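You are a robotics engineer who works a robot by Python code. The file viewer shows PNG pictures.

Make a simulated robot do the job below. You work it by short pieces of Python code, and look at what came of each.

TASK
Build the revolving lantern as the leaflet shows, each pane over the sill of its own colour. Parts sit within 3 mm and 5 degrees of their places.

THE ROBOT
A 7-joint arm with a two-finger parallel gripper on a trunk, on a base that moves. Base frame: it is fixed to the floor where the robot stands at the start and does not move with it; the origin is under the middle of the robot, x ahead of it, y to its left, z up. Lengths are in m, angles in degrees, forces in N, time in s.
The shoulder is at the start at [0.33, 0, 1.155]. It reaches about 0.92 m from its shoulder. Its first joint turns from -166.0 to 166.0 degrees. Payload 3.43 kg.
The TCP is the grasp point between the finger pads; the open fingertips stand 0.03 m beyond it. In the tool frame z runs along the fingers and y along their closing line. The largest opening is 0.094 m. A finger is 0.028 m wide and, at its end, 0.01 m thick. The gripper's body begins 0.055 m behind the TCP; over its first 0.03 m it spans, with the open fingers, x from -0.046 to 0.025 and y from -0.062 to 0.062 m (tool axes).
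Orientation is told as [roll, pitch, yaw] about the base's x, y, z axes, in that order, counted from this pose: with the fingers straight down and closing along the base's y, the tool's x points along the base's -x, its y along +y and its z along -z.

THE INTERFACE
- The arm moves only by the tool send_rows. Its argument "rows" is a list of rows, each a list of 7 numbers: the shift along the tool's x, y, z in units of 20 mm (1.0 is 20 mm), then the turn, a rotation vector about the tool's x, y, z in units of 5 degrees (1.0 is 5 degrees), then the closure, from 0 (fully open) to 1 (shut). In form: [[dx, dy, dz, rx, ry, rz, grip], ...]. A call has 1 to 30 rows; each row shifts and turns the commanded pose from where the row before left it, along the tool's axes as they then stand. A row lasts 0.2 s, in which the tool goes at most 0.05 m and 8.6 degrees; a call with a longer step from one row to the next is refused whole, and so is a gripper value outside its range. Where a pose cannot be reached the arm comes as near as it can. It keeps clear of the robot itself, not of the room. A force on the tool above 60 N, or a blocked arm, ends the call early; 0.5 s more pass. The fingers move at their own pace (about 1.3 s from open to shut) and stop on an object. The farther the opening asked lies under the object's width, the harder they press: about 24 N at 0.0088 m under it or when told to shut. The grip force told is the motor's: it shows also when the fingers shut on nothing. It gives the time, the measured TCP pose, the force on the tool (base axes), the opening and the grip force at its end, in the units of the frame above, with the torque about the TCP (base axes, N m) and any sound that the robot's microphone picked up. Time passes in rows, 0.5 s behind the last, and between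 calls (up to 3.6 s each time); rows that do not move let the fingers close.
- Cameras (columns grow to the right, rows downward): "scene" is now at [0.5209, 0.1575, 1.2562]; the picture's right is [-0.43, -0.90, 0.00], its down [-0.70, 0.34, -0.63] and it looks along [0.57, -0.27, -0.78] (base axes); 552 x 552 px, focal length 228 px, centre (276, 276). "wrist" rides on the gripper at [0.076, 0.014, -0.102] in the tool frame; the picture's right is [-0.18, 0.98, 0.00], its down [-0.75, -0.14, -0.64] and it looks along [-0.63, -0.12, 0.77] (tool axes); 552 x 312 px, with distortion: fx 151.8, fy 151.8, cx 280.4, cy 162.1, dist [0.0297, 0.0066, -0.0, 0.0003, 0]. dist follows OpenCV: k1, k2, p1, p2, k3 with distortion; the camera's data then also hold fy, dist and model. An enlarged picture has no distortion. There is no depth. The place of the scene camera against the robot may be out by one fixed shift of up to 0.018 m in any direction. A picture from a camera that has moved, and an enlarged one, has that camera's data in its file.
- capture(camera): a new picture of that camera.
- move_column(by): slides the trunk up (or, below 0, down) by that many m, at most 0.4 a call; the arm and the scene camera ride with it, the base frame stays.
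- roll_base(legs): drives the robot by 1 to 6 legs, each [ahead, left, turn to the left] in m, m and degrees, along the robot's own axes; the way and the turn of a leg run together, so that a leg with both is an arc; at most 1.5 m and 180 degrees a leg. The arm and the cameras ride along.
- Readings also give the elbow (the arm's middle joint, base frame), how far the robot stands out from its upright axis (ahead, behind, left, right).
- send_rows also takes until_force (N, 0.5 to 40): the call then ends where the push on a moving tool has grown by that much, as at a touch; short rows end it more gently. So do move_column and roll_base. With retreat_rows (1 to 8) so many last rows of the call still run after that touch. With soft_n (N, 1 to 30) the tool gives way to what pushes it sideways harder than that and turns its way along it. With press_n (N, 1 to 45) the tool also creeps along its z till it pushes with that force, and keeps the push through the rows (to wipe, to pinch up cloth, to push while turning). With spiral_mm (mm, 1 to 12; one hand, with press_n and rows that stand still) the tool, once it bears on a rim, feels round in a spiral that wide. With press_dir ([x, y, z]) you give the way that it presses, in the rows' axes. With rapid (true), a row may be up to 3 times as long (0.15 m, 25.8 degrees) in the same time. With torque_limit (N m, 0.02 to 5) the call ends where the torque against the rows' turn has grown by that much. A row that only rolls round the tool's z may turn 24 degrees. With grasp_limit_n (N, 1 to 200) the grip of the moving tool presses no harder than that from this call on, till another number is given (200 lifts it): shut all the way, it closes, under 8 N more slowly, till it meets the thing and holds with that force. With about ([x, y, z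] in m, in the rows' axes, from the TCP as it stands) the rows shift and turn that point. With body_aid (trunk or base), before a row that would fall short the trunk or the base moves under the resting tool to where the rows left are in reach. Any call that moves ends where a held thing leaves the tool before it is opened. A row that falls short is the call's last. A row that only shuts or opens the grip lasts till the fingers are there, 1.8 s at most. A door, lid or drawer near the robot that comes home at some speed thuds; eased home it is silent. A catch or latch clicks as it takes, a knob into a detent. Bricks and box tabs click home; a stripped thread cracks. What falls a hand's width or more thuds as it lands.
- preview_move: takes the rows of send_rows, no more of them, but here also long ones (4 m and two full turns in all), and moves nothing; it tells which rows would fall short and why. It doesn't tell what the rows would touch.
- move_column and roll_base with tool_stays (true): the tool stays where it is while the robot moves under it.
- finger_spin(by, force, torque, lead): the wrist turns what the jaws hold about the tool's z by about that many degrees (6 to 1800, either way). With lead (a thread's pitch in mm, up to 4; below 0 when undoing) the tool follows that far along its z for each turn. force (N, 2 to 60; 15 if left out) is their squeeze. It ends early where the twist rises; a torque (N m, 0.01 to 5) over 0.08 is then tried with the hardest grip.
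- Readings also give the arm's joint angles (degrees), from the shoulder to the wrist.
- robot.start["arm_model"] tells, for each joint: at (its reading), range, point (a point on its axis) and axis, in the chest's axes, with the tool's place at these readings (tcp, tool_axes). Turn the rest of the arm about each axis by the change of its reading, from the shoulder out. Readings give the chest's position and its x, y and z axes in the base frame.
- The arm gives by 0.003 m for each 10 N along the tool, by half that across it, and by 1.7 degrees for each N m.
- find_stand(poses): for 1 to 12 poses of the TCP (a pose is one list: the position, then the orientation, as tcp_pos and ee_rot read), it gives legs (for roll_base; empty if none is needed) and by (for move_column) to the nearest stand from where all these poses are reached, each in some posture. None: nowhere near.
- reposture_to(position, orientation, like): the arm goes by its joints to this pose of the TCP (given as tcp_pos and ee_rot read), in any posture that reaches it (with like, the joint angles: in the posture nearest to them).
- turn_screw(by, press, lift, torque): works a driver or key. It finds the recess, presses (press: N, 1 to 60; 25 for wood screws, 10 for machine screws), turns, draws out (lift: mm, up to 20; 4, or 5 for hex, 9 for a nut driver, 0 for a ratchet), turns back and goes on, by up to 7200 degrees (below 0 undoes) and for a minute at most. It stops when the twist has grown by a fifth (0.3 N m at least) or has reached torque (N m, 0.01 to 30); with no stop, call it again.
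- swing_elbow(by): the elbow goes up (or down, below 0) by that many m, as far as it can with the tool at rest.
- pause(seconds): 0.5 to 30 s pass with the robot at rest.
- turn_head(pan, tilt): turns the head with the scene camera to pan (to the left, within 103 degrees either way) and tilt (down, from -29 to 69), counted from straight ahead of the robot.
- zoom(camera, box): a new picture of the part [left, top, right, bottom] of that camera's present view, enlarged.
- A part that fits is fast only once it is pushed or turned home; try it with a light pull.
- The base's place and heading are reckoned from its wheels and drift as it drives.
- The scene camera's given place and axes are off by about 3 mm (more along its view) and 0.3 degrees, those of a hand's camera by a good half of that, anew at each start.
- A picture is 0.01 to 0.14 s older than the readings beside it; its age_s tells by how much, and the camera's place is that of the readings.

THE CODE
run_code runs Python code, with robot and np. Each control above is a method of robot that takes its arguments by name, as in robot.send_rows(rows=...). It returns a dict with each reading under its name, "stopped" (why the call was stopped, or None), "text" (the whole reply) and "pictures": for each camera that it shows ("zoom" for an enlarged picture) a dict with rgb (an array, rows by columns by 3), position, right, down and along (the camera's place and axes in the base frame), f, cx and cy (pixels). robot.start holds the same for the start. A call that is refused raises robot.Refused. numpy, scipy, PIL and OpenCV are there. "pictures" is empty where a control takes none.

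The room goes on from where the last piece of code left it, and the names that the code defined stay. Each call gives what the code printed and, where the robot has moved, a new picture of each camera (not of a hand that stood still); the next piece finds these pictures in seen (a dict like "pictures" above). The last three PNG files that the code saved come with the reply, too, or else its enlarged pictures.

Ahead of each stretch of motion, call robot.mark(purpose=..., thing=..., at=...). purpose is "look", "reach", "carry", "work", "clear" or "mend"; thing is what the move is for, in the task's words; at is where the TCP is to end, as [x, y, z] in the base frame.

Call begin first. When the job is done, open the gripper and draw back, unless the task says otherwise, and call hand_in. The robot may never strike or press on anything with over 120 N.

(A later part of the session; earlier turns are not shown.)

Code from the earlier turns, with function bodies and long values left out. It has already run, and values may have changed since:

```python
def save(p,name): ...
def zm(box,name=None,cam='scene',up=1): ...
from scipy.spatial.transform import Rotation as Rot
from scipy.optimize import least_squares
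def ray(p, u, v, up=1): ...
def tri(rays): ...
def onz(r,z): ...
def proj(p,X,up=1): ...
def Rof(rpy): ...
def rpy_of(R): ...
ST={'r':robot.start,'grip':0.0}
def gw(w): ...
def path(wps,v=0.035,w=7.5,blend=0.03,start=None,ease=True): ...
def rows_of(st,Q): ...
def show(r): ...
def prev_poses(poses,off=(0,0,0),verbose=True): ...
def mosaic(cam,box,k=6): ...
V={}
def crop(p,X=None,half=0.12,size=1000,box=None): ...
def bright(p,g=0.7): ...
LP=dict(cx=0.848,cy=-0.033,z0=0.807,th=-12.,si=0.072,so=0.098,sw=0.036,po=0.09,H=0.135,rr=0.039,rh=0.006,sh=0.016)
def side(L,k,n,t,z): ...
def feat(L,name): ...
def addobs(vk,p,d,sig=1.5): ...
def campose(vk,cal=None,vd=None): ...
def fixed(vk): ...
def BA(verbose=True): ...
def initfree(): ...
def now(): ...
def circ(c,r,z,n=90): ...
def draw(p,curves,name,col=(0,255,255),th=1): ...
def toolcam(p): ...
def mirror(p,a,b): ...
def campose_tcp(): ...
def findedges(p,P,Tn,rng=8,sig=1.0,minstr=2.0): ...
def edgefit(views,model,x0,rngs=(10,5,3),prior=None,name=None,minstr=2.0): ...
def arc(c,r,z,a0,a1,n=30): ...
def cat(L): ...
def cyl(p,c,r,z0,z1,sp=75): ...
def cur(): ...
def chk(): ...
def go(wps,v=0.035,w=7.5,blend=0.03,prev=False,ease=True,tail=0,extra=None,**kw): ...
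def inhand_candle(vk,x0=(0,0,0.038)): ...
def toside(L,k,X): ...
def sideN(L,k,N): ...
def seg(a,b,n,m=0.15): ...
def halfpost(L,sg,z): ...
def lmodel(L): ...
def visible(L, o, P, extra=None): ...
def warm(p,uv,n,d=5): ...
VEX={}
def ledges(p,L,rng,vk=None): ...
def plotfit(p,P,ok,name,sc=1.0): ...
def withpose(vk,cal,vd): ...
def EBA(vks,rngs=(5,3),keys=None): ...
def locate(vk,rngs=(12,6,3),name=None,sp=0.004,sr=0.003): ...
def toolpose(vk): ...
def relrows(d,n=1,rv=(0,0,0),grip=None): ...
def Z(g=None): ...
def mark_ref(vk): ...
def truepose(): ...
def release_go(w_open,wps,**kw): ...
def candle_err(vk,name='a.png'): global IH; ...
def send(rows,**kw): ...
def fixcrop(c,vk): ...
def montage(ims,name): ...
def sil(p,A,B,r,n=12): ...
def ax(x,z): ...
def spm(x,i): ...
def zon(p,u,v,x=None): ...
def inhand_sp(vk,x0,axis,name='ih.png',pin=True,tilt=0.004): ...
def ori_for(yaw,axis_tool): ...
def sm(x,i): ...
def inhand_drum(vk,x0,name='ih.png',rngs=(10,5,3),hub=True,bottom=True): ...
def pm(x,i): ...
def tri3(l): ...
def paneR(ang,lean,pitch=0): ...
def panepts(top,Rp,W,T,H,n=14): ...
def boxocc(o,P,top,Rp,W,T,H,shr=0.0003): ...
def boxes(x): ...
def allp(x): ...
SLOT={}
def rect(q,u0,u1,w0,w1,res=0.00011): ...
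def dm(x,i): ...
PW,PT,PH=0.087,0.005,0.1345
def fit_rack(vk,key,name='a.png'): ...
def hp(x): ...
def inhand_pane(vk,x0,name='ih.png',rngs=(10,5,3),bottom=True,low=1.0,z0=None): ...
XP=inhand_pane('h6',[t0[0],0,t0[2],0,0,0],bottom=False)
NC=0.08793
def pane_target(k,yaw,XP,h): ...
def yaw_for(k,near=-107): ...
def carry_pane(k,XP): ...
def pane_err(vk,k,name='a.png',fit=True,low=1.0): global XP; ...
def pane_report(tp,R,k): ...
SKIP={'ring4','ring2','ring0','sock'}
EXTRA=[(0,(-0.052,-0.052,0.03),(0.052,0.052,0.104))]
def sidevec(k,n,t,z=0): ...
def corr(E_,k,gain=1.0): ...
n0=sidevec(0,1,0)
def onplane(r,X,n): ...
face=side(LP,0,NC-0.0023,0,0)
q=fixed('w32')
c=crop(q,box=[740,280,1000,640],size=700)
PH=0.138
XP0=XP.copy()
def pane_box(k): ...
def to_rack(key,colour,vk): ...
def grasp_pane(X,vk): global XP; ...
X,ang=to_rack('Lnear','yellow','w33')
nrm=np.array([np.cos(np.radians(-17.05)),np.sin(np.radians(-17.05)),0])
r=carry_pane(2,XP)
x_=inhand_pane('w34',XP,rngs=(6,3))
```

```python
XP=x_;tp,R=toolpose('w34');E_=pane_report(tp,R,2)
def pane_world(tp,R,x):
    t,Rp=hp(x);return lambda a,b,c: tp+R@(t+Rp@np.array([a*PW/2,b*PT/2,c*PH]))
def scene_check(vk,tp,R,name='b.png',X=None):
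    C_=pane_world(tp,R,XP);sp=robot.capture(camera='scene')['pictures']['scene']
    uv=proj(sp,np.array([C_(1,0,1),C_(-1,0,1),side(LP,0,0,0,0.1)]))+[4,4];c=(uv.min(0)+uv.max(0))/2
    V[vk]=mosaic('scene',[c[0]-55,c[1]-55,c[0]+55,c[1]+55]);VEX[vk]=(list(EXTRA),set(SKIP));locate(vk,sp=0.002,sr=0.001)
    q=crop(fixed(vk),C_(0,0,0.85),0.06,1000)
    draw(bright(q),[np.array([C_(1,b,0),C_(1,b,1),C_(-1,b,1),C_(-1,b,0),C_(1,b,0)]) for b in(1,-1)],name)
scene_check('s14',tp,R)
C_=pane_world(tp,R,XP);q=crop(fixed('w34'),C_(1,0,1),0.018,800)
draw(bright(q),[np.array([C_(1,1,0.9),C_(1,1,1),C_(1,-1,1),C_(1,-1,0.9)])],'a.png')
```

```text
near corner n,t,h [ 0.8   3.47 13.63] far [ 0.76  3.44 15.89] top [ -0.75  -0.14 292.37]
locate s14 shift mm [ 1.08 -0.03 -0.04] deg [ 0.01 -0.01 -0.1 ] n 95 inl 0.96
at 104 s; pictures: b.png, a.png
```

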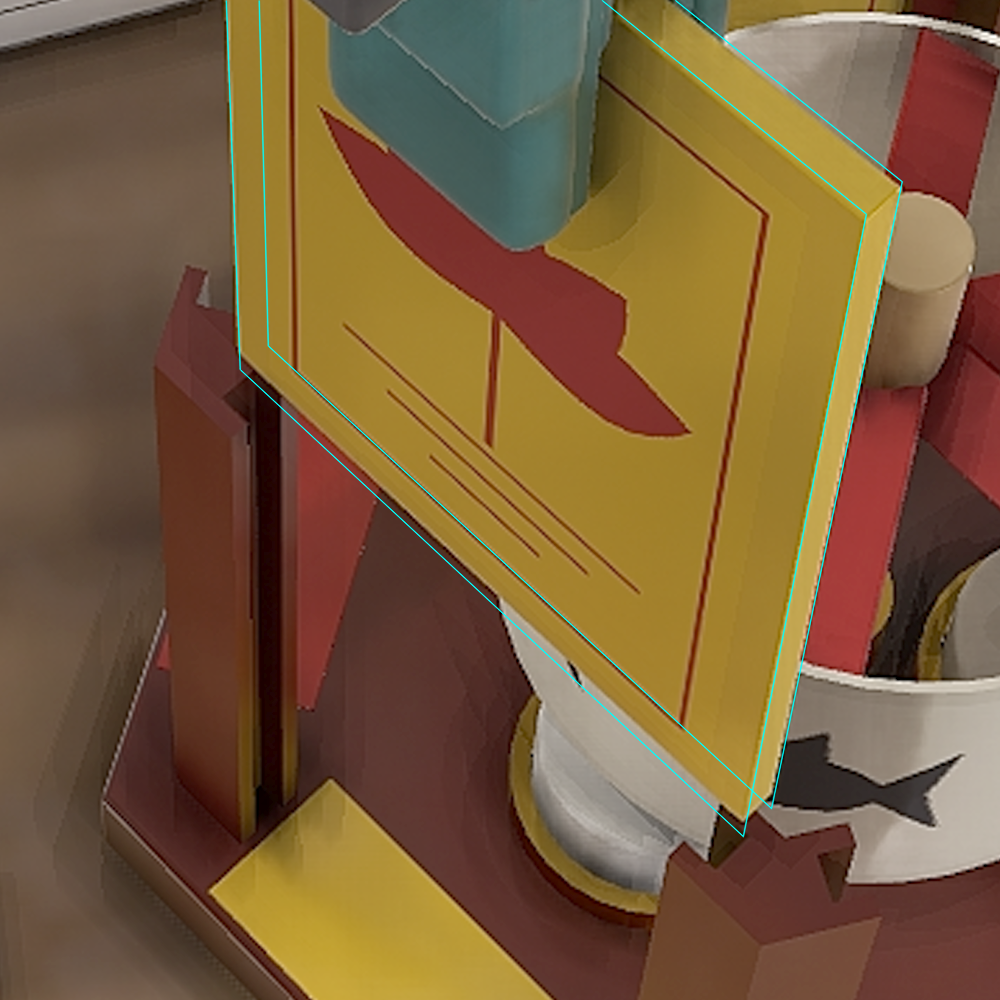

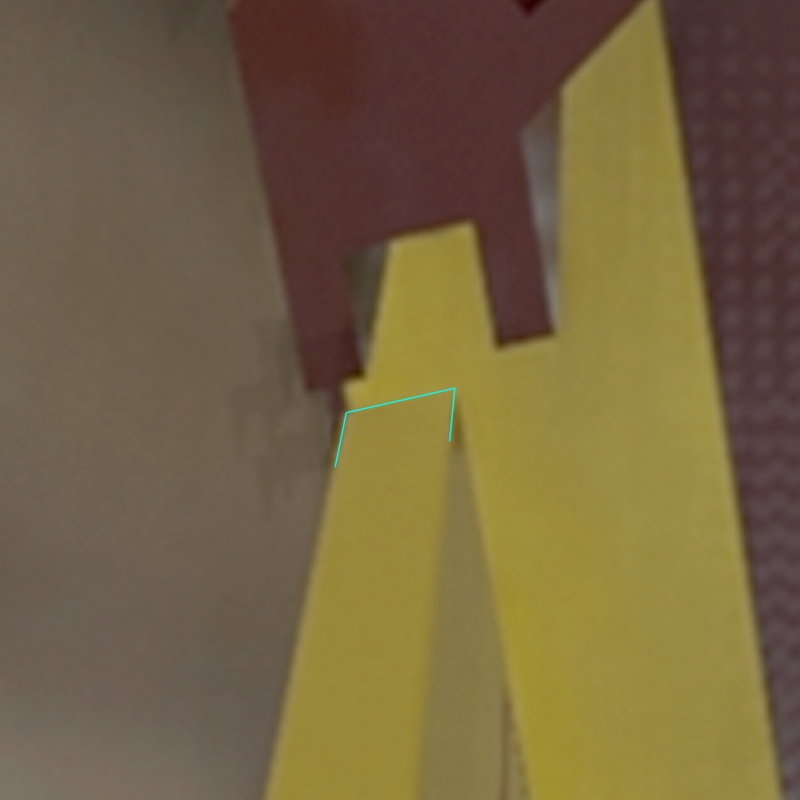

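```python
def joint_pane(wk,sk,x0,H=None,name='a.png',low=1.0):
    tp,R=toolpose(wk);qw=toolcam(V[wk]);qs=fixed(sk)
    qs2=dict(qs);qs2.update(position=R.T@(qs['position']-tp),right=R.T@qs['right'],down=R.T@qs['down'],along=R.T@qs['along'])
    o=qs2['position'];sy=np.sign(o[1]);sx=np.sign(o[0]) if abs(o[0])>PW/2 else 0
    def m(x,i):
        t,Rp=hp(x);Hh=x[6];C_=lambda a,b,c: t+Rp@np.array([a*PW/2,b*PT/2,c*Hh])
        if i==0:
            L=[seg(C_(1,1,0),C_(1,1,low),16,0.04),seg(C_(1,-1,0),C_(1,-1,low),16,0.04),seg(C_(1,1,0),C_(0.45,1,0),8,0.08),seg(C_(1,-1,0),C_(0.45,-1,0),8,0.08),seg(C_(1,1,0),C_(1,-1,0),4,0.25),seg(C_(1,1,1),C_(1,-1,1),4,0.3),seg(C_(1,1,1),C_(-0.7,1,1),16,0.05)]
        else:
            L=[seg(C_(1,sy,1),C_(-1,sy,1),20,0.05)]
            for a in(1,-1):
                b=-sy if a==sx else sy
                L+=[seg(C_(a,b,0.05),C_(a,b,1),16,0.04),seg(C_(a,-sy,0),C_(a*0.5,-sy,0),6,0.1)]
        return cat(L)
    pr=lambda x:0.5*np.array([(x[2]-x0[2])/0.002,x[1]/0.0004,x[5]/0.004,(x[6]-(H or 0.136))/(0.00001 if H else 0.01)])
    x=edgefit([qw,qs2],m,[*x0[:6],H or 0.136],rngs=(9,5,3),name=name,minstr=1.0,prior=pr)
    t,Rp=hp(x);print('  top mm',(t*1000).round(2),'deg',np.degrees(x[3:6]).round(2),'H',x[6].round(4),'bottom mm',((t+Rp[:,2]*x[6])*1000).round(2));return x
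xa=joint_pane('w30','s10',XP0,name='a.png')
xb=joint_pane('w34','s14',XP,name='b.png')
q=crop(fixed('s14'),side(LP,0,NC,0,0.07),0.075,1000)
draw(bright(q),[np.array([side(LP,0,NC-0.0025,t,z) for t in(-0.039,0.039)]) for z in(0,0.138)],'c.png')
```

```text
fit [ 0.0011 -0.0002 -0.0012 -0.0049 -0.0001  0.0021  0.1358] n 133 med 0.22 inl 0.91
  top mm [ 1.06 -0.16 -1.24] deg [-0.28 -0.01  0.12] H 0.1358 bottom mm [  1.03   0.5  134.51]
fit [-0.0013 -0.0001 -0.0014  0.0146 -0.0036  0.0009  0.1343] n 133 med 0.12 inl 0.98
  top mm [-1.27 -0.13 -1.41] deg [ 0.84 -0.2   0.05] H 0.1343 bottom mm [ -1.75  -2.09 132.88]
at 104 s; pictures: a.png, b.png, c.png
```

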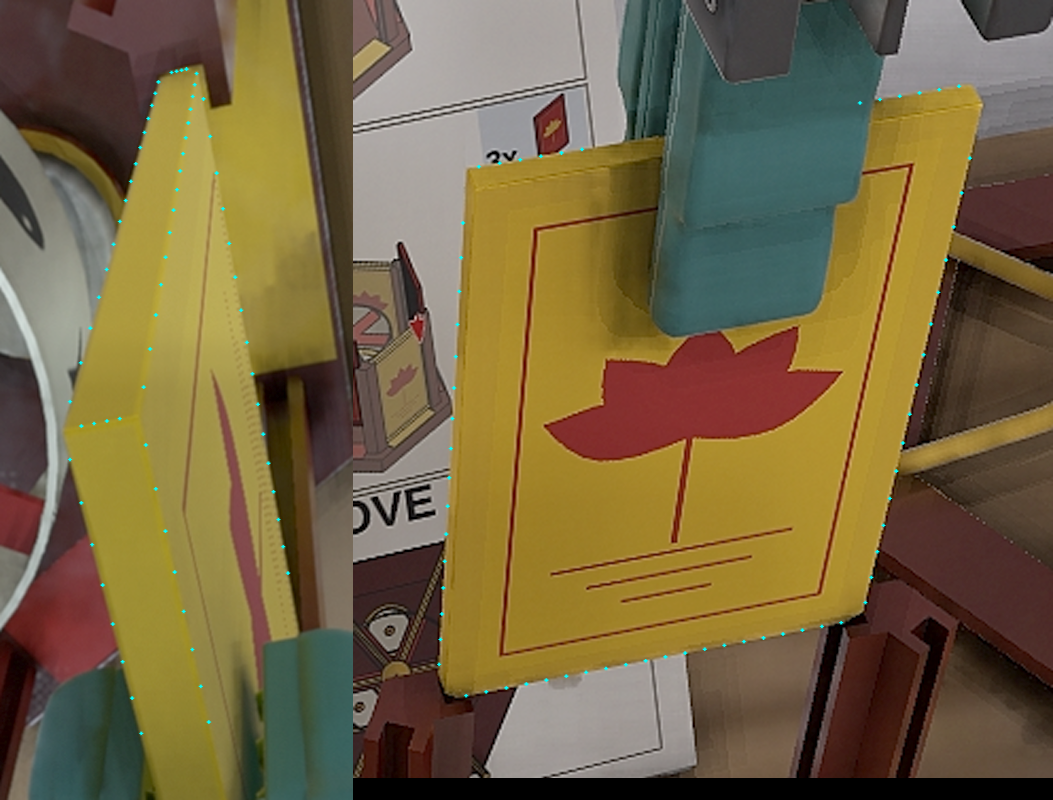

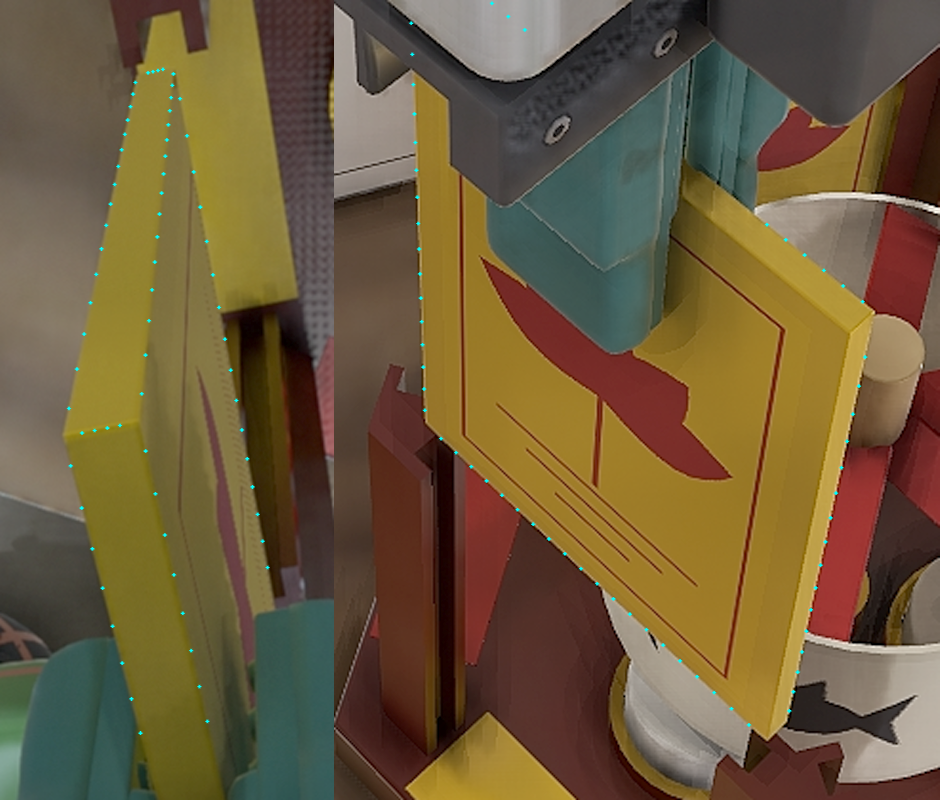

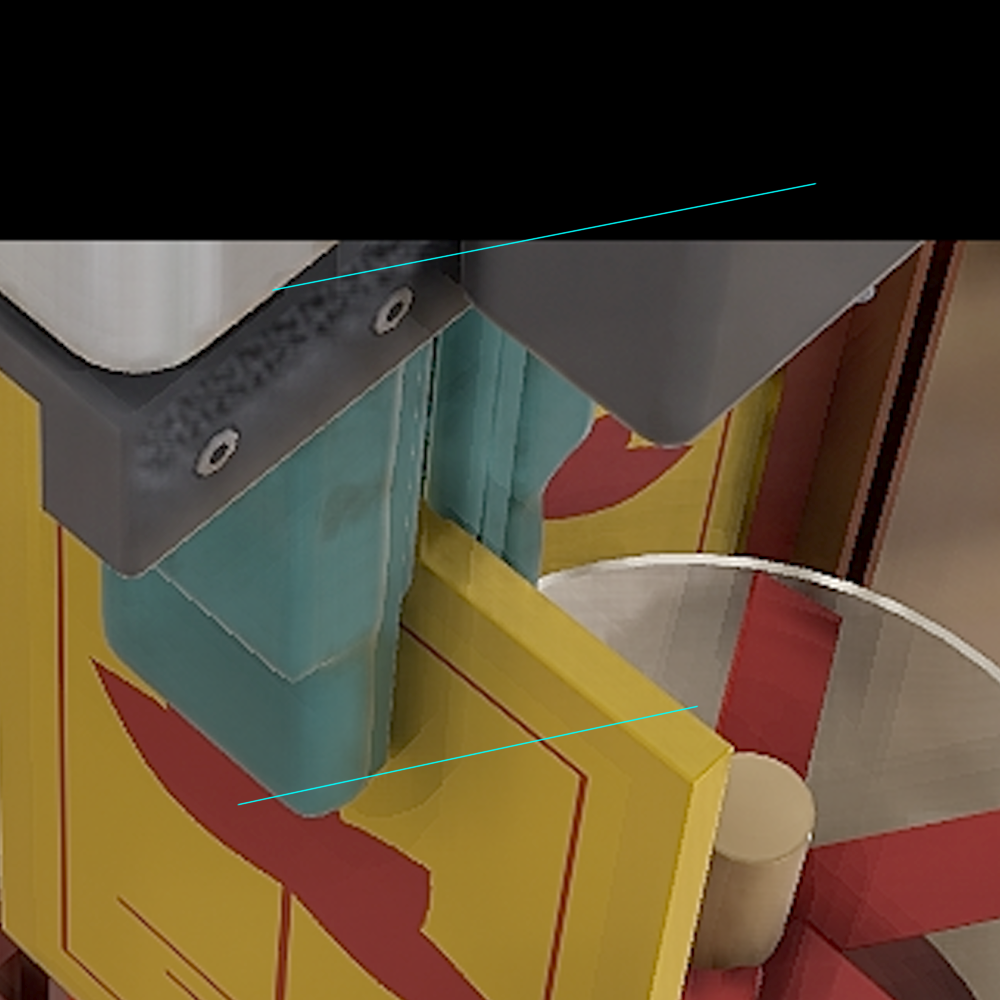

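```python
PH=0.1345;XP=xb[:6].copy()
def align(vk,k,h,rot=True,n=2):
    """relative move from the pose seen in vk to the pane upright and centred, h over the posts"""
    tp,R=toolpose(vk);tgt,eo=pane_target(k,yaw_for(k),XP,h);Rn=Rof(eo)
    rv=Rot.from_matrix(Rn@R.T).as_rotvec(degrees=True)
    if not rot or np.linalg.norm(rv)<0.3:
        rv=np.zeros(3);t,Rp=hp(XP);tgt=side(LP,k,NC,0,LP['H']+h)-R@(t+Rp[:,2]*PH)
    d=tgt-tp;print('shift',(d*1000).round(2),'turn',rv.round(2))
    rows=relrows([d[0],d[1],d[2]*0.5],1,rv=rv)
    p,e=cur();R2=Rot.from_rotvec(rv,degrees=True).as_matrix()@Rof(e)
    rows+=[[float(x) for x in np.r_[R2.T@np.array([0,0,d[2]*0.5])/0.02,0,0,0,ST['grip']]]]
    return send(rows)
r=align('w34',2,0.0065)
E_=pane_err('w35',2,name=None,fit=False)
def corner_pic(vk,name='a.png'):
    tp,R=toolpose(vk);C_=pane_world(tp,R,XP);q=crop(fixed(vk),C_(1,0,1),0.018,700)
    draw(bright(q),[np.array([C_(1,1,0.9),C_(1,1,1),C_(1,-1,1),C_(1,-1,0.9)])],name)
corner_pic('w35');scene_check('s15',*toolpose('w35'))
```

```text
shift [ -0.15   0.64 -11.05] turn [-0.13 -1.35  0.01]
t 104.3 tcp [0.832, 0.0563, 1.0779] rot [1.0, 0.4, -161.8] F [0.1, 0.7, -0.1] M [0.01, 0.03, -0.01] w 0.0087 gf 24.0 
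  q [-67.1, 80.5, 83.7, 117.5, -84.4, -98.8, 112.4] elbow [0.6382, 0.3233, 1.2304] stopped None
   ["joints allow a turn about the tool's z of: [50.0, -280.0]"]
   meas-cmd mm [-2.3 -2.7 -0.9] deg [-0.02 -0.34 -0.41]
locate w35 shift mm [ 1.31 -0.93 -0.01] deg [ 0.08  0.07 -0.11] n 98 inl 0.99
near corner n,t,h [-0.13 -0.3   5.32] far [-0.26 -0.3   5.03] top [  0.27   0.14 279.34]
locate s15 shift mm [ 0.99  0.01 -0.02] deg [ 0.   -0.01 -0.09] n 92 inl 0.97
at 104 s; pictures: scene, wrist, a.png, b.png
```

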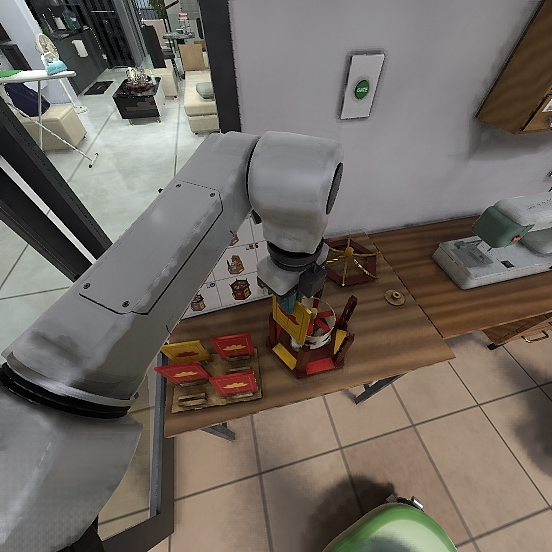

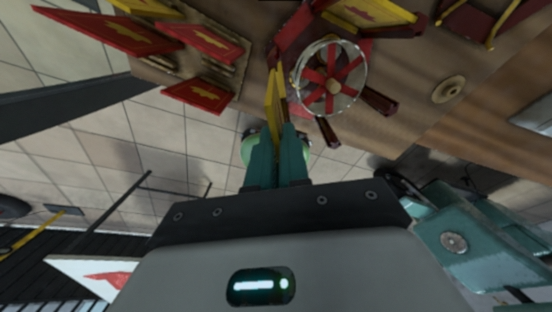

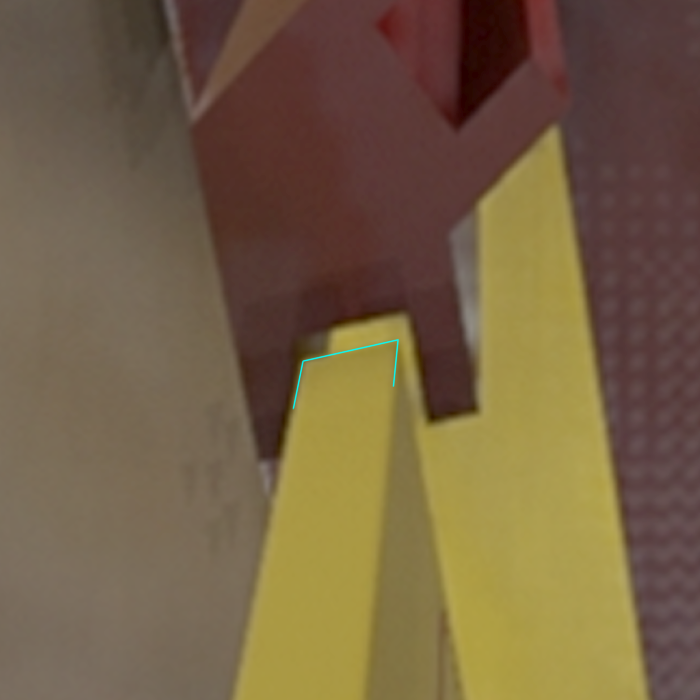

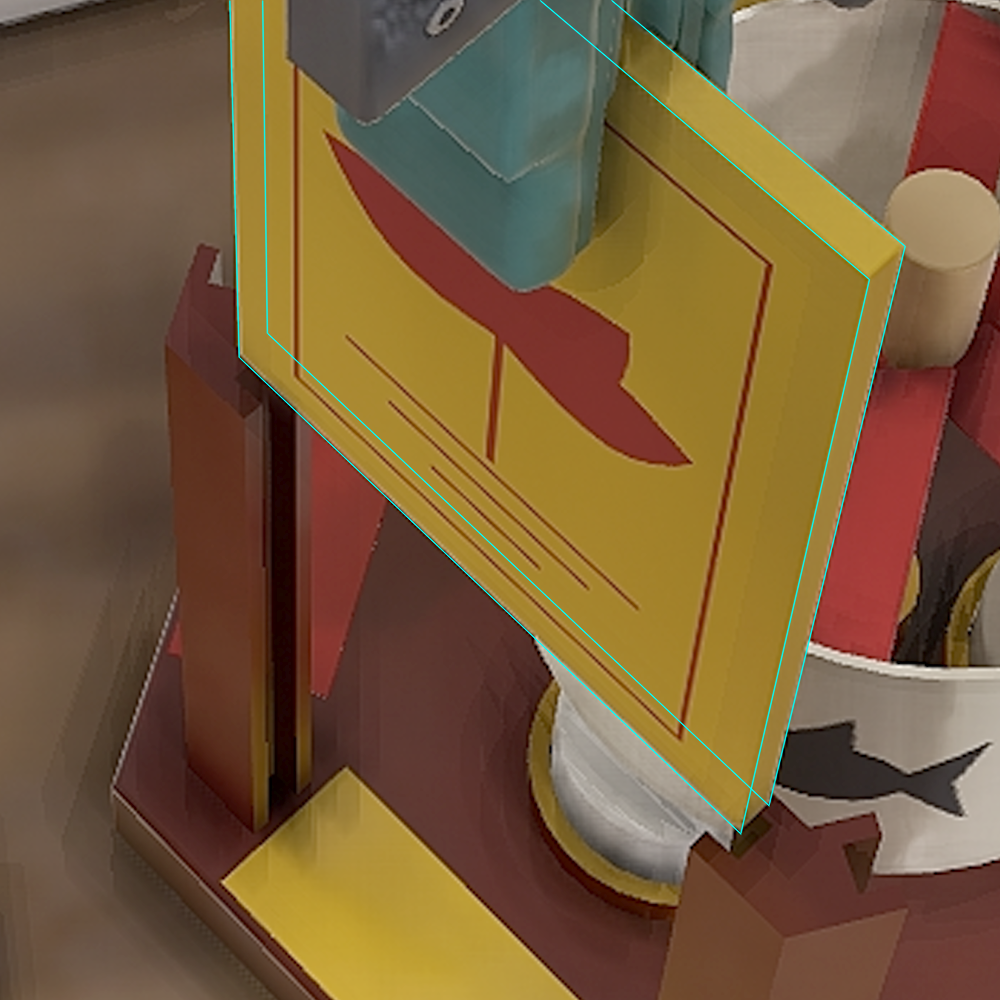

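```python
def insert(k,E_,vk):
    d,h,dyaw=corr(E_,k,0.7)
    rows=relrows(d+[0,0,-0.002],1)+relrows([0,0,-0.012],3)+relrows([0,0,-(LP['H']+h-0.0035-0.014+0.003)],13)
    r=send(rows,until_force=5)
    V[vk]=mosaic('wrist',[130,0,430,190],k=5);VEX[vk]=(list(EXTRA),set(SKIP))
    tp,R=locate(vk,name='a.png',rngs=(12,6,3));mark_ref(vk);return pane_report(tp,R,k)
E_=insert(2,E_,'w36')
```

```text
t 111.2 tcp [0.8329, 0.0551, 0.9386] rot [1.0, 0.2, -161.8] F [-0.9, 0.4, 1.5] M [-0.04, 0.08, 0.0] w 0.0087 gf 23.6 
  q [-69.7, 69.7, 98.8, 112.8, -68.2, -89.1, 117.2] elbow [0.6168, 0.311, 1.1541] stopped stopped in row 17: the force on the tool changed by as much as was asked; the commanded pose now lies on the row's line, as far along as the tool got
   ["joints allow a turn about the tool's z of: [60.0, -300.0]", "stopped in row 17: the force on the tool changed by as much as was asked; the commanded pose now lies on the row's line, as far along as the tool got"]
   meas-cmd mm [-1.3 -2.6 -0.9] deg [ 0.04 -0.11 -0.43]
locate w36 shift mm [ 1.6  -0.76  0.02] deg [-0.01  0.06 -0.13] n 55 inl 0.98
near corner n,t,h [   0.1    -0.05 -136.22] far [   0.01   -0.05 -136.17] top [  0.44  -0.12 137.97]
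at 111 s; pictures: scene, wrist, a.png
```

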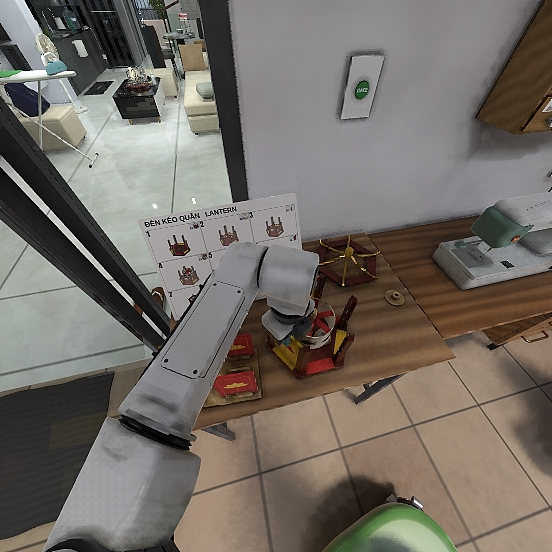

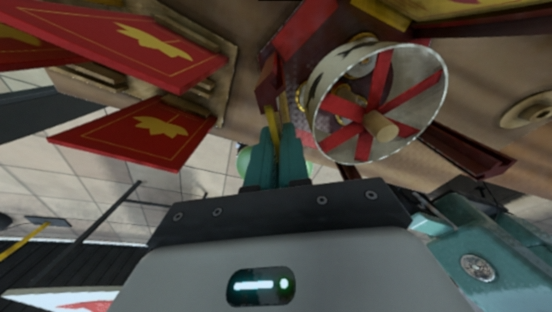

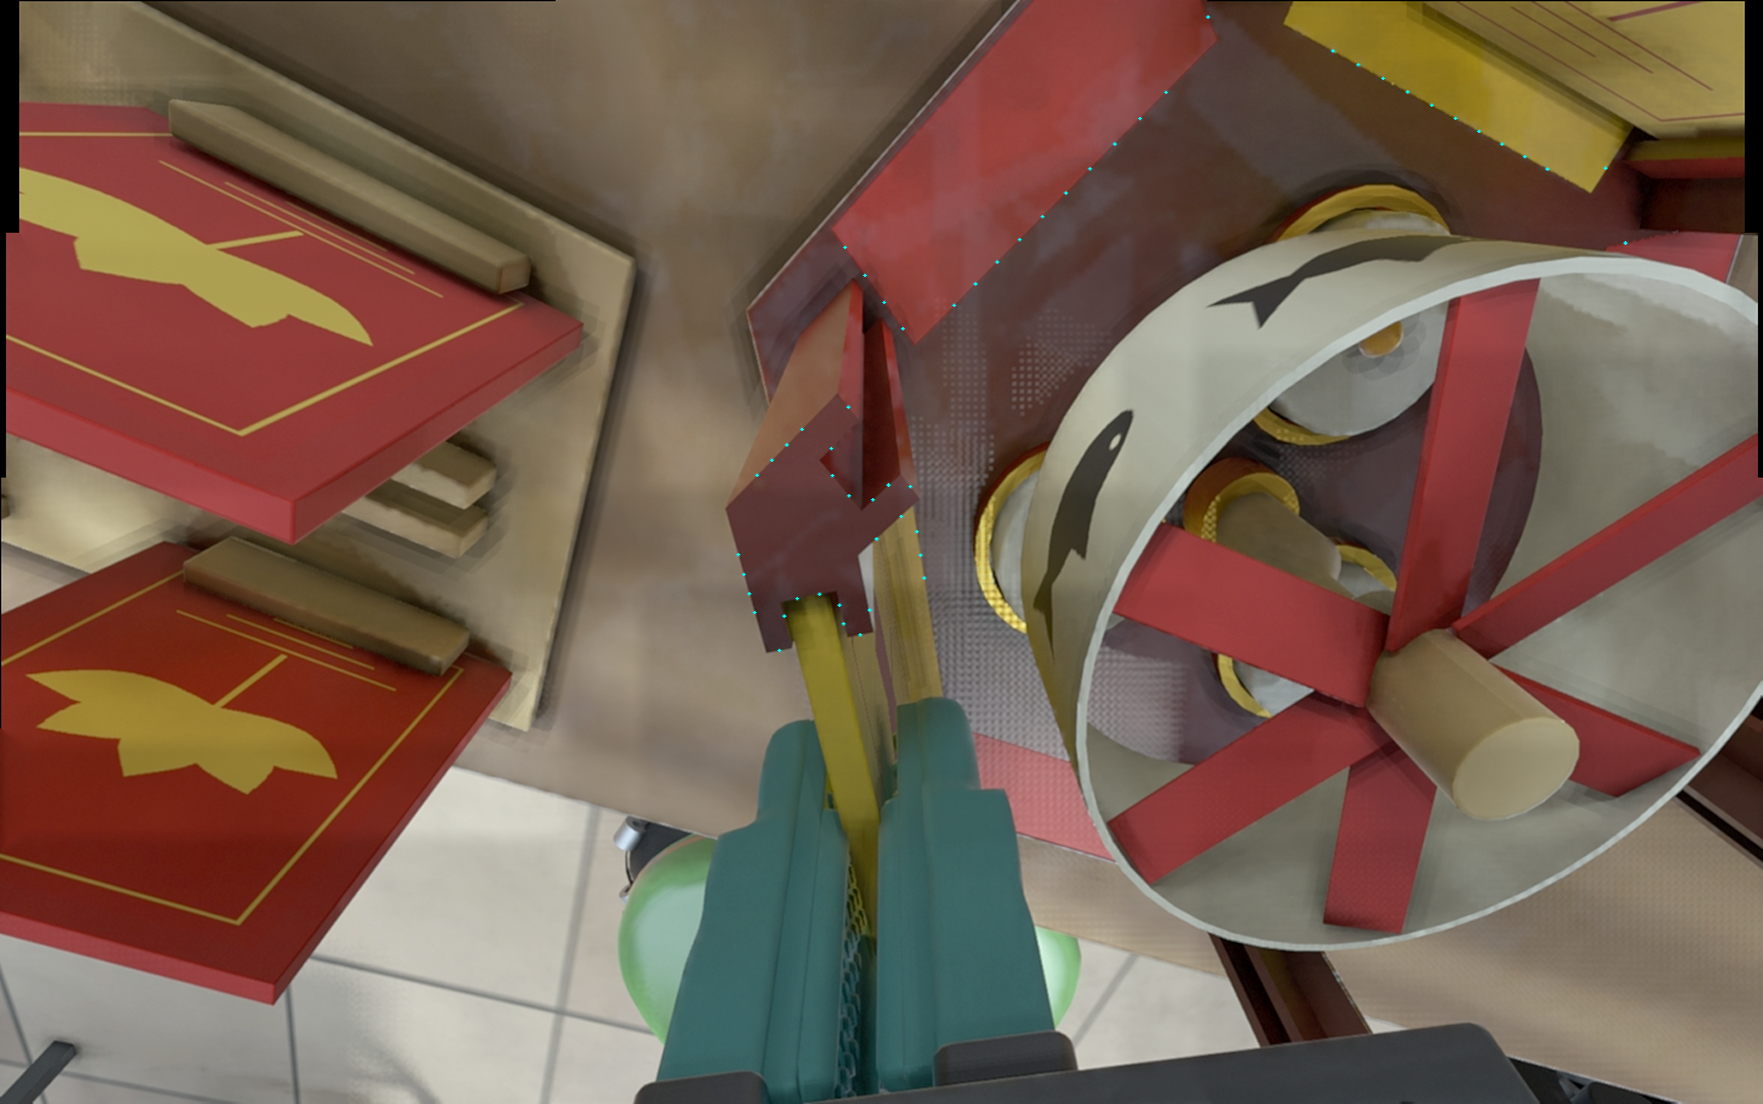

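```python
EXTRA.append(pane_box(2))
def refit_lantern(vk):
    V[vk]=mosaic('scene',[258,260,360,380]);VEX[vk]=(list(EXTRA),set(SKIP));p=fixed(vk);keys=['cx','cy','th'];L=dict(LP)
    for rng in(8,4,3):
        uv,nn,st,ok=ledges(p,L,rng,vk)
        def res(x):
            L2=dict(L);L2.update(zip(keys,x));return ((proj(p,lmodel(L2)[0][ok])-uv[ok])*nn[ok]).sum(1)
        x=least_squares(res,[L[k] for k in keys],loss='cauchy',f_scale=0.7,x_scale=[1e-3,1e-3,0.3]).x;L.update(zip(keys,x))
    print('lantern',x,'moved',((x-[LP[k] for k in keys])*[1000,1000,1]).round(2),'n',ok.sum(),'inl',(abs(res(x))<1).mean().round(2))
    if ok.sum()>50 and (abs(res(x))<1).mean()>0.8: LP.update(zip(keys,x))
    save(bright(V[vk]),'b.png')
X,ang=to_rack('Lfar','yellow','w37')
refit_lantern('s16')
```

```text
t 114.5 tcp [0.9164, 0.2755, 0.9686] rot [0.3, 0.2, -106.8] F [-0.2, 0.0, -0.8] M [-0.01, 0.01, -0.01] w 0.0223 gf 0.1 
  q [-74.9, 72.0, 85.5, 80.8, -71.4, -91.0, 101.9] elbow [0.5904, 0.33, 1.177] stopped None
   ["joints allow a turn about the tool's z of: [70.0, -290.0]"]
   meas-cmd mm [-2.2 -2.3  0.1] deg [ 0.16 -0.43 -0.2 ]
pose [0.9168 0.2749 0.9687] [   0.27    0.21 -106.83]
   err mm [-2.5  1.   0.7]
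fit [  0.9135   0.2756   0.9267 -17.0754  -1.7966] n 63 med 0.24 inl 0.98
slot seen - stored mm [-2.   0.5 -0.4]
lantern [  0.8595  -0.0286 -11.9071] moved [-0.77  0.33  0.14] n 187 inl 0.93
at 114 s; pictures: scene, wrist, a.png, b.png
```

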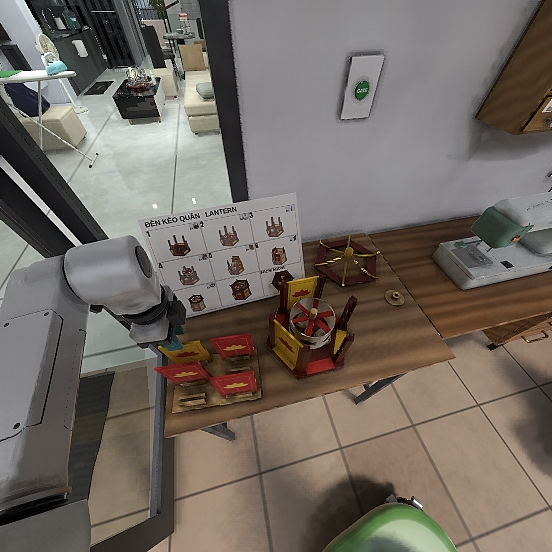

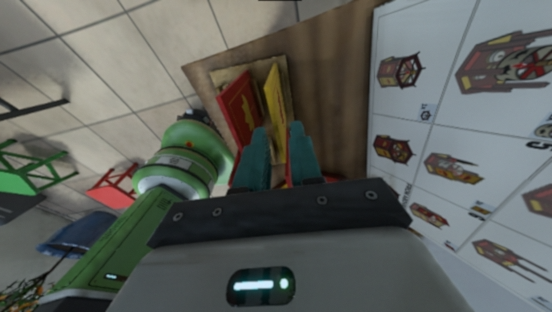

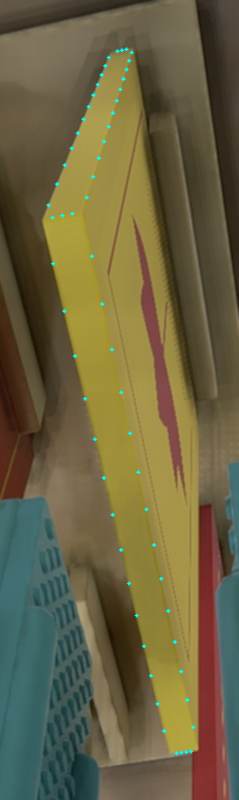

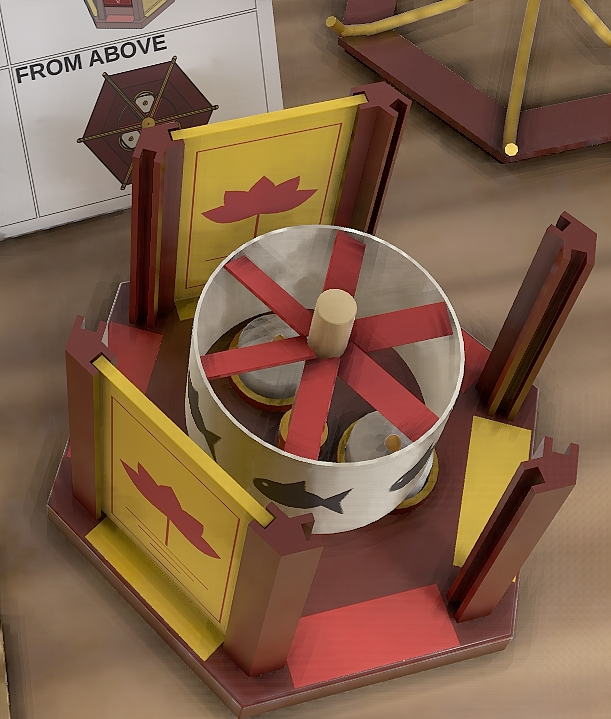

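```python
def inhand_pane(vk,x0,name='ih.png',rngs=(10,5,3),bottom=True,low=1.0,z0=None,p0=None):
    q=toolcam(V[vk]);z0=x0[2] if z0 is None else z0;p0=x0[4] if p0 is None else p0
    def m(x,i):
        t,Rp=hp(x);C_=lambda a,b,c: t+Rp@np.array([a*PW/2,b*PT/2,c*PH])
        L=[seg(C_(1,1,0),C_(1,1,low),16,0.04),seg(C_(1,-1,0),C_(1,-1,low),16,0.04),seg(C_(1,1,0),C_(0.45,1,0),8,0.08),seg(C_(1,-1,0),C_(0.45,-1,0),8,0.08),seg(C_(1,1,0),C_(1,-1,0),5,0.25)]
        if low==1: L.append(seg(C_(1,1,1),C_(1,-1,1),5,0.3))
        if bottom and low==1: L.append(seg(C_(1,1,1),C_(-0.7,1,1),16,0.05))
        return cat(L)
    x=edgefit([q],m,x0,rngs=rngs,name=name,minstr=0.8,prior=lambda x:0.5*np.array([(x[2]-z0)/0.001,(x[1]+0.0001)/0.0003,(x[5]-0.001)/0.002,x[3]/0.02,(x[4]-p0)/0.002]))
    t,Rp=hp(x);print('  top mm',(t*1000).round(2),'deg',np.degrees(x[3:6]).round(2),'bottom mm',((t+Rp[:,2]*PH)*1000).round(2));return x
def grasp_pane(X,vk):
    global XP
    r=go([([X[0],X[1],0.9265],[0,0,-107.03])],v=0.02,extra=Z()+Z(1.0))
    V[vk]=mosaic('wrist',[234,30,326,190],k=6);p,e=cur();R=Rof(e);t0=R.T@(np.r_[X[:2],0.9273]-p);a=R.T@np.array([0,0,-1.]);b=R.T@(np.r_[X[:2],0.8]-p);print(t0,a,b)
    XP=inhand_pane(vk,[t0[0],0,t0[2],-b[1]/0.128*0.7,a[0],0.001],bottom=False,rngs=(12,8,5,3),name='g.png');return r
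r=grasp_pane(X-0.0004*nrm,'h8')
assert 0.006<r['grip_width']<0.011
r=carry_pane(4,XP)
E_=pane_err('w38',4,fit=True)
scene_check('s17',*toolpose('w38'))
```

```text
t 116.6 tcp [0.917, 0.273, 0.9253] rot [-0.3, -0.3, -107.1] F [-0.3, 0.4, 0.0] M [0.0, -0.02, -0.03] w 0.0084 gf 24.5 
  q [-74.2, 69.2, 88.3, 77.5, -69.4, -87.4, 103.6] elbow [0.5928, 0.3224, 1.1613] stopped None
   ['mean force: [0.05, -0.05, 0.15]', "joints allow a turn about the tool's z of: [70.0, -290.0]"]
   meas-cmd mm [-1.  -3.7 -1.2] deg [-0.04 -0.12 -0.36]
pose [0.9178 0.273  0.9252] [  -0.24   -0.28 -107.19]
   err mm [ 0.9 -1.5 -1.3]
[ 0.0012 -0.0013 -0.0021] [0.005  0.0042 1.    ] [ 0.0018 -0.0008  0.1252]
fit [ 0.0012 -0.0001 -0.003  -0.0116  0.002   0.0014] n 62 med 0.1 inl 0.98
  top mm [ 1.19 -0.13 -2.97] deg [-0.67  0.12  0.08] bottom mm [  1.46   1.43 131.52]
[ 0.8018 -0.0948  1.0847] [ -0.6667  -0.1149 -41.8273]
t 121.1 tcp [0.8016, -0.096, 1.0839] rot [-0.5, -0.1, -42.0] F [0.6, 0.1, 0.6] M [0.01, -0.01, -0.03] w 0.0084 gf 23.9 
  q [-44.2, 81.9, 85.1, 121.2, -86.0, -98.0, -34.4] elbow [0.7523, 0.2314, 1.2443] stopped None
   ["joints allow a turn about the tool's z of: [200.0, -140.0]"]
   meas-cmd mm [-3.5 -4.3 -1.4] deg [ 0.03 -0.17 -0.66]
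pose [ 0.8019 -0.0962  1.0844] [ -0.57  -0.11 -42.13]
   err mm [ 0.2 -1.4 -0.3]
locate w38 shift mm [ 0.06  0.79 -0.2 ] deg [ 0.02 -0.03  0.09] n 113 inl 0.97
fit [ 0.0009 -0.0001 -0.0023 -0.0108  0.0035  0.0003] n 76 med 0.18 inl 0.99
  top mm [ 0.9  -0.12 -2.33] deg [-0.62  0.2   0.02] bottom mm [  1.36   1.34 132.16]
near corner n,t,h [-0.17  0.73 10.91] far [ 0.05  0.73 10.78] top [  0.13   0.93 285.01]
locate s17 shift mm [ 0.16 -0.11 -0.22] deg [-0.01  0.01  0.  ] n 135 inl 0.89
at 121 s; pictures: scene, wrist, a.png, ih.png, b.png
```

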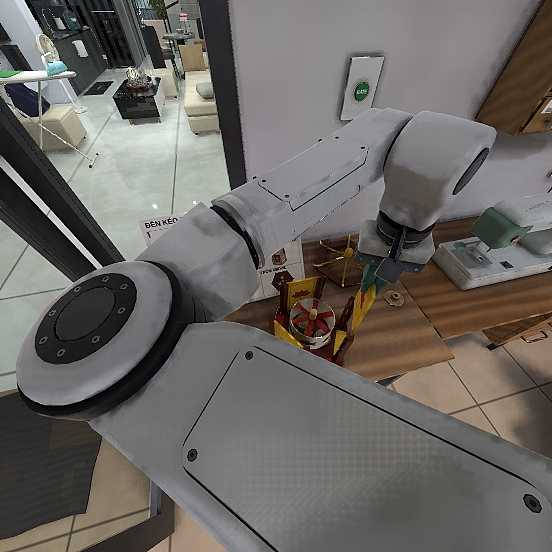

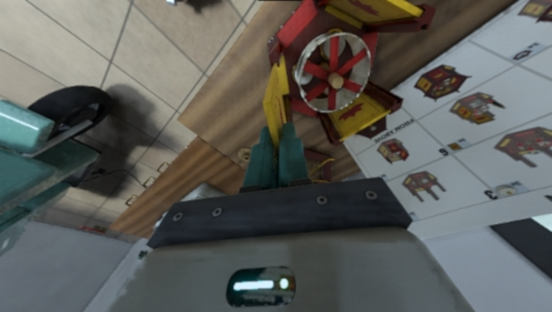

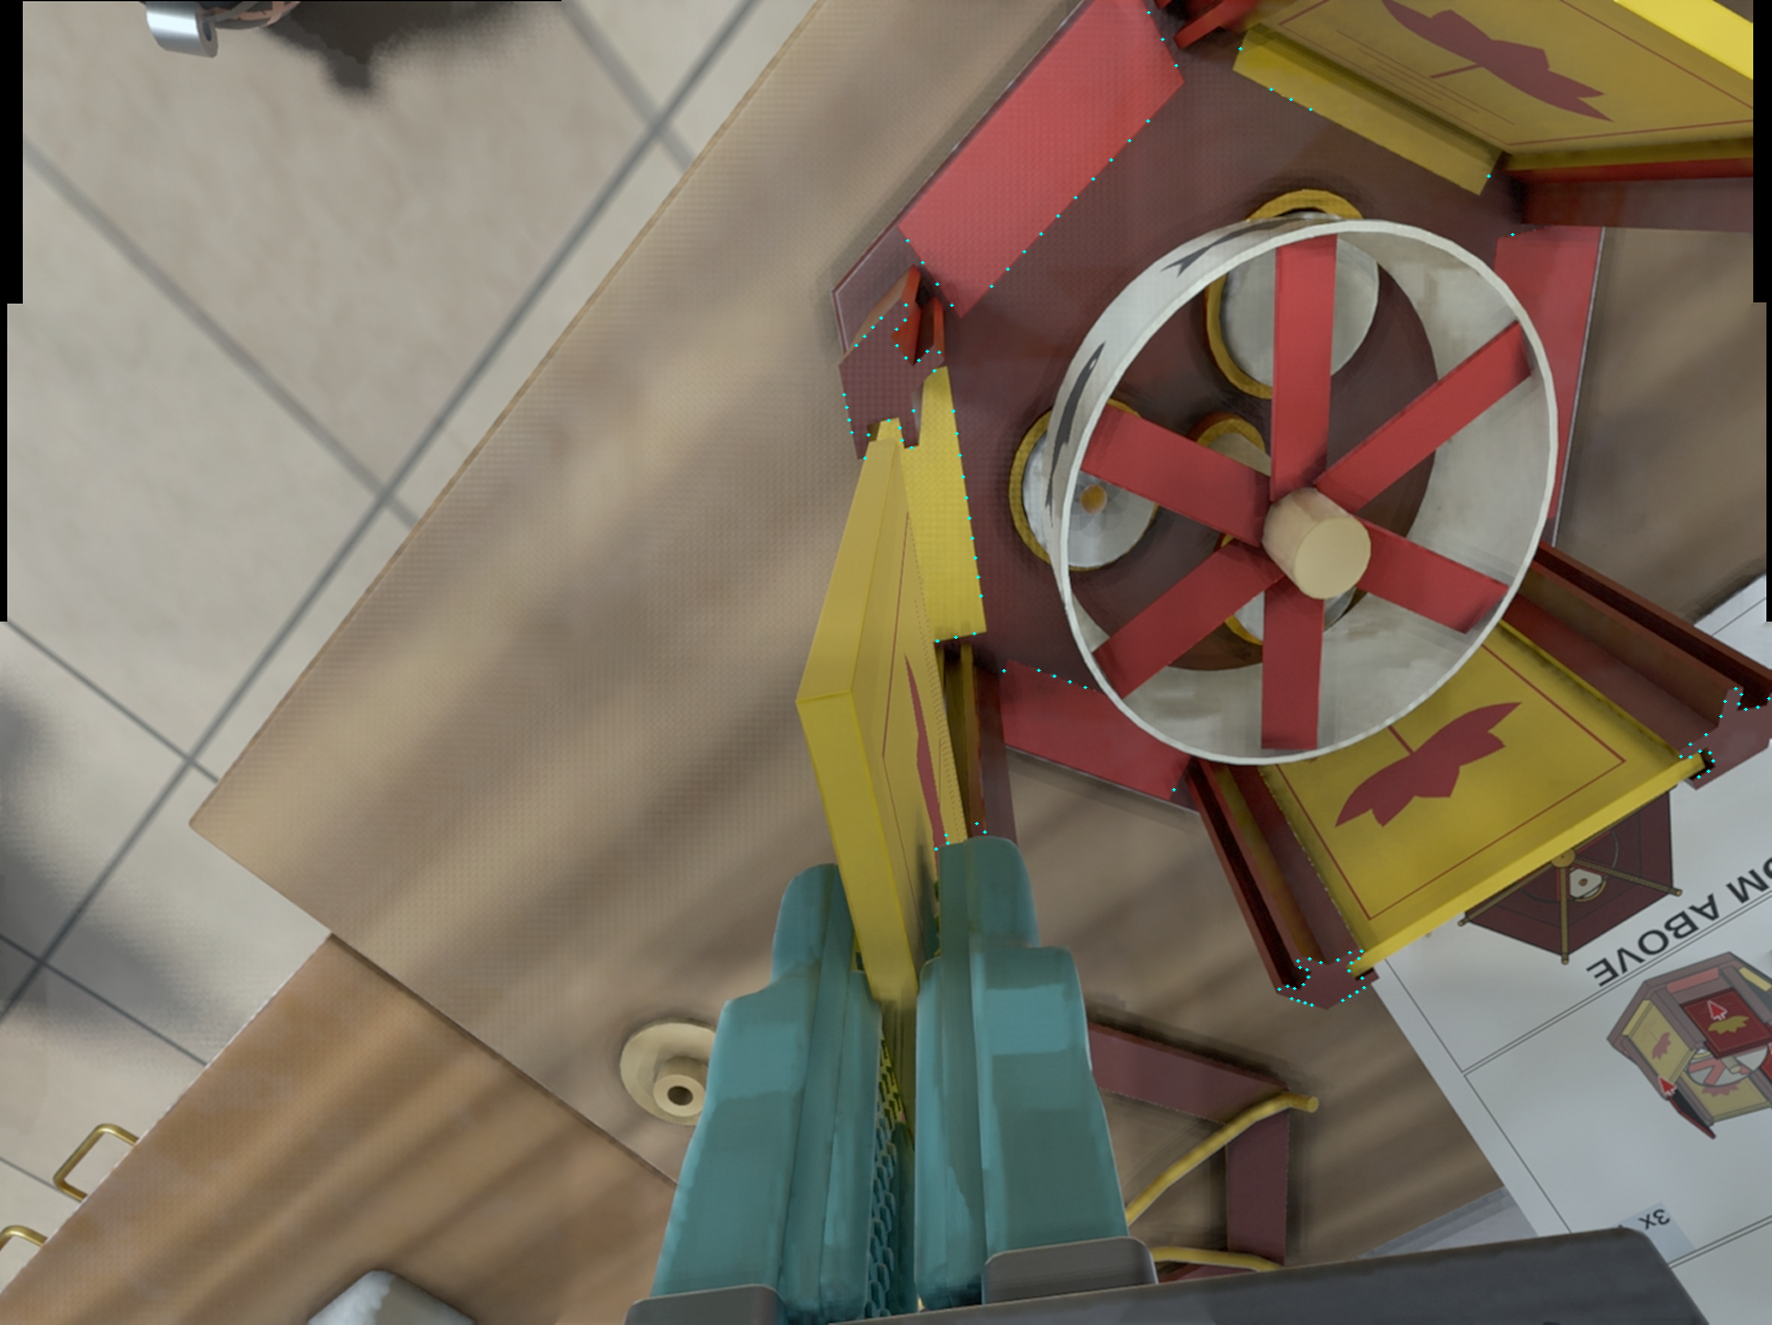

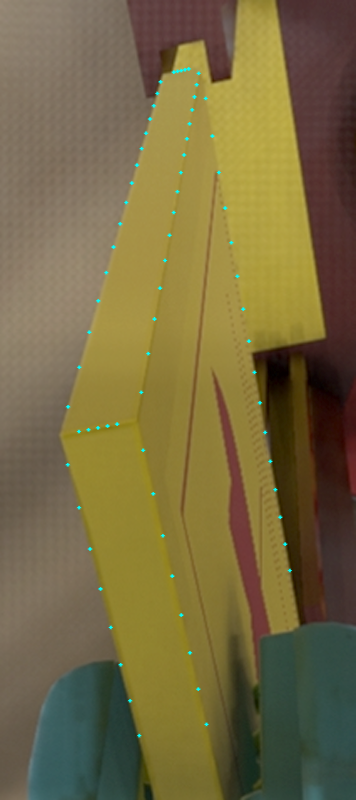

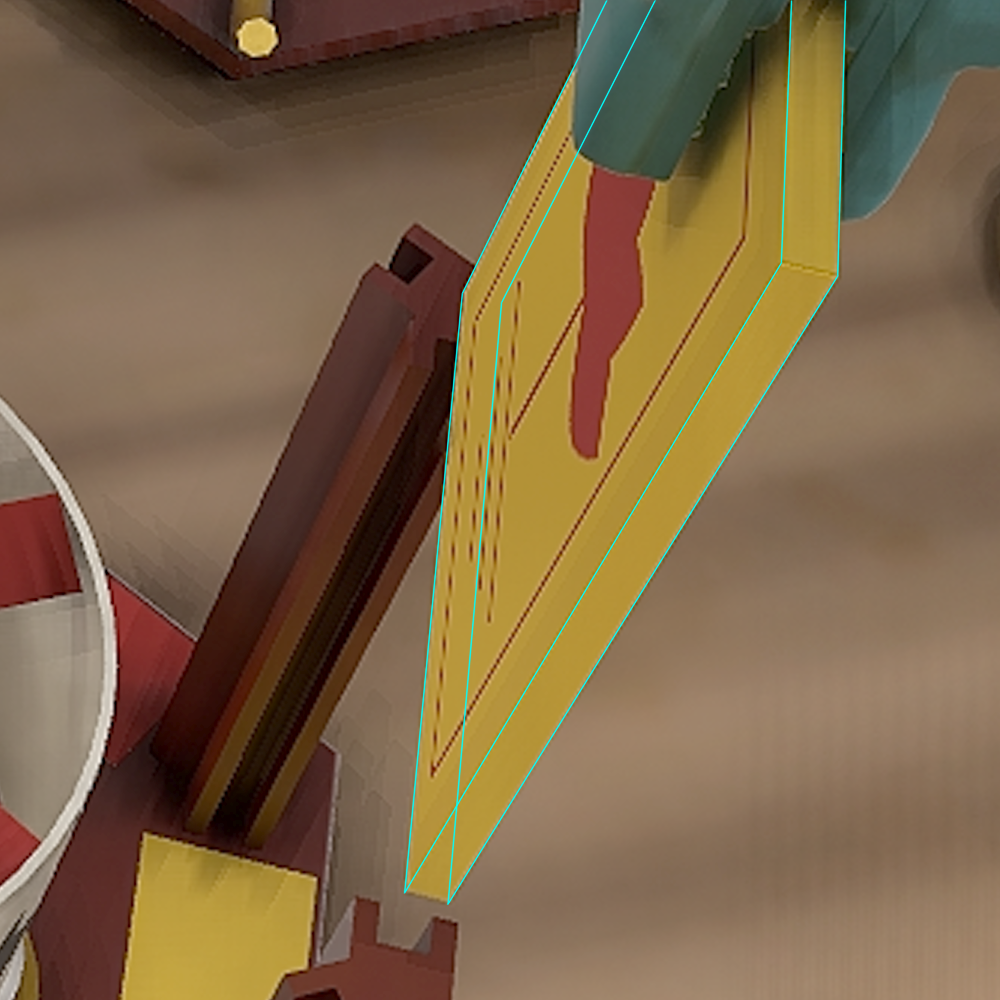

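```python
def insert(k,E_,vk):
    d,h,dyaw=corr(E_,k,0.7)
    rows=relrows(d+[0,0,-max(0.001,(h-0.0035)*0.5)],1);left=LP['H']+h-0.0035+0.003-max(0.001,(h-0.0035)*0.5)
    rows+=relrows([0,0,-0.016],4)+relrows([0,0,-(left-0.016)],13)
    r=send(rows,until_force=5)
    V[vk]=mosaic('wrist',[130,0,430,190],k=5);VEX[vk]=(list(EXTRA),set(SKIP))
    tp,R=locate(vk,name='a.png',rngs=(12,6,3));mark_ref(vk);return pane_report(tp,R,k)
E_=insert(4,E_,'w39')
```

```text
t 128.1 tcp [0.8019, -0.0946, 0.9363] rot [-0.5, -0.1, -42.0] F [-0.6, -0.3, 0.6] M [0.02, 0.0, 0.04] w 0.0084 gf 24.1 
  q [-46.8, 71.1, 101.6, 116.3, -68.5, -88.1, -29.7] elbow [0.7291, 0.2243, 1.1656] stopped stopped in row 18: the force on the tool changed by as much as was asked; the commanded pose now lies on the row's line, as far along as the tool got
   ["joints allow a turn about the tool's z of: [210.0, -160.0]", "stopped in row 18: the force on the tool changed by as much as was asked; the commanded pose now lies on the row's line, as far along as the tool got"]
   meas-cmd mm [-2.3 -2.7 -1.5] deg [ 0.1  -0.2  -0.61]
locate w39 shift mm [-0.4   0.33  0.69] deg [-0.11 -0.01  0.06] n 57 inl 0.96
near corner n,t,h [  -0.78   -0.08 -136.25] far [  -0.58   -0.08 -136.3 ] top [ -0.57   0.   137.88]
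at 128 s; pictures: scene, wrist, a.png
```

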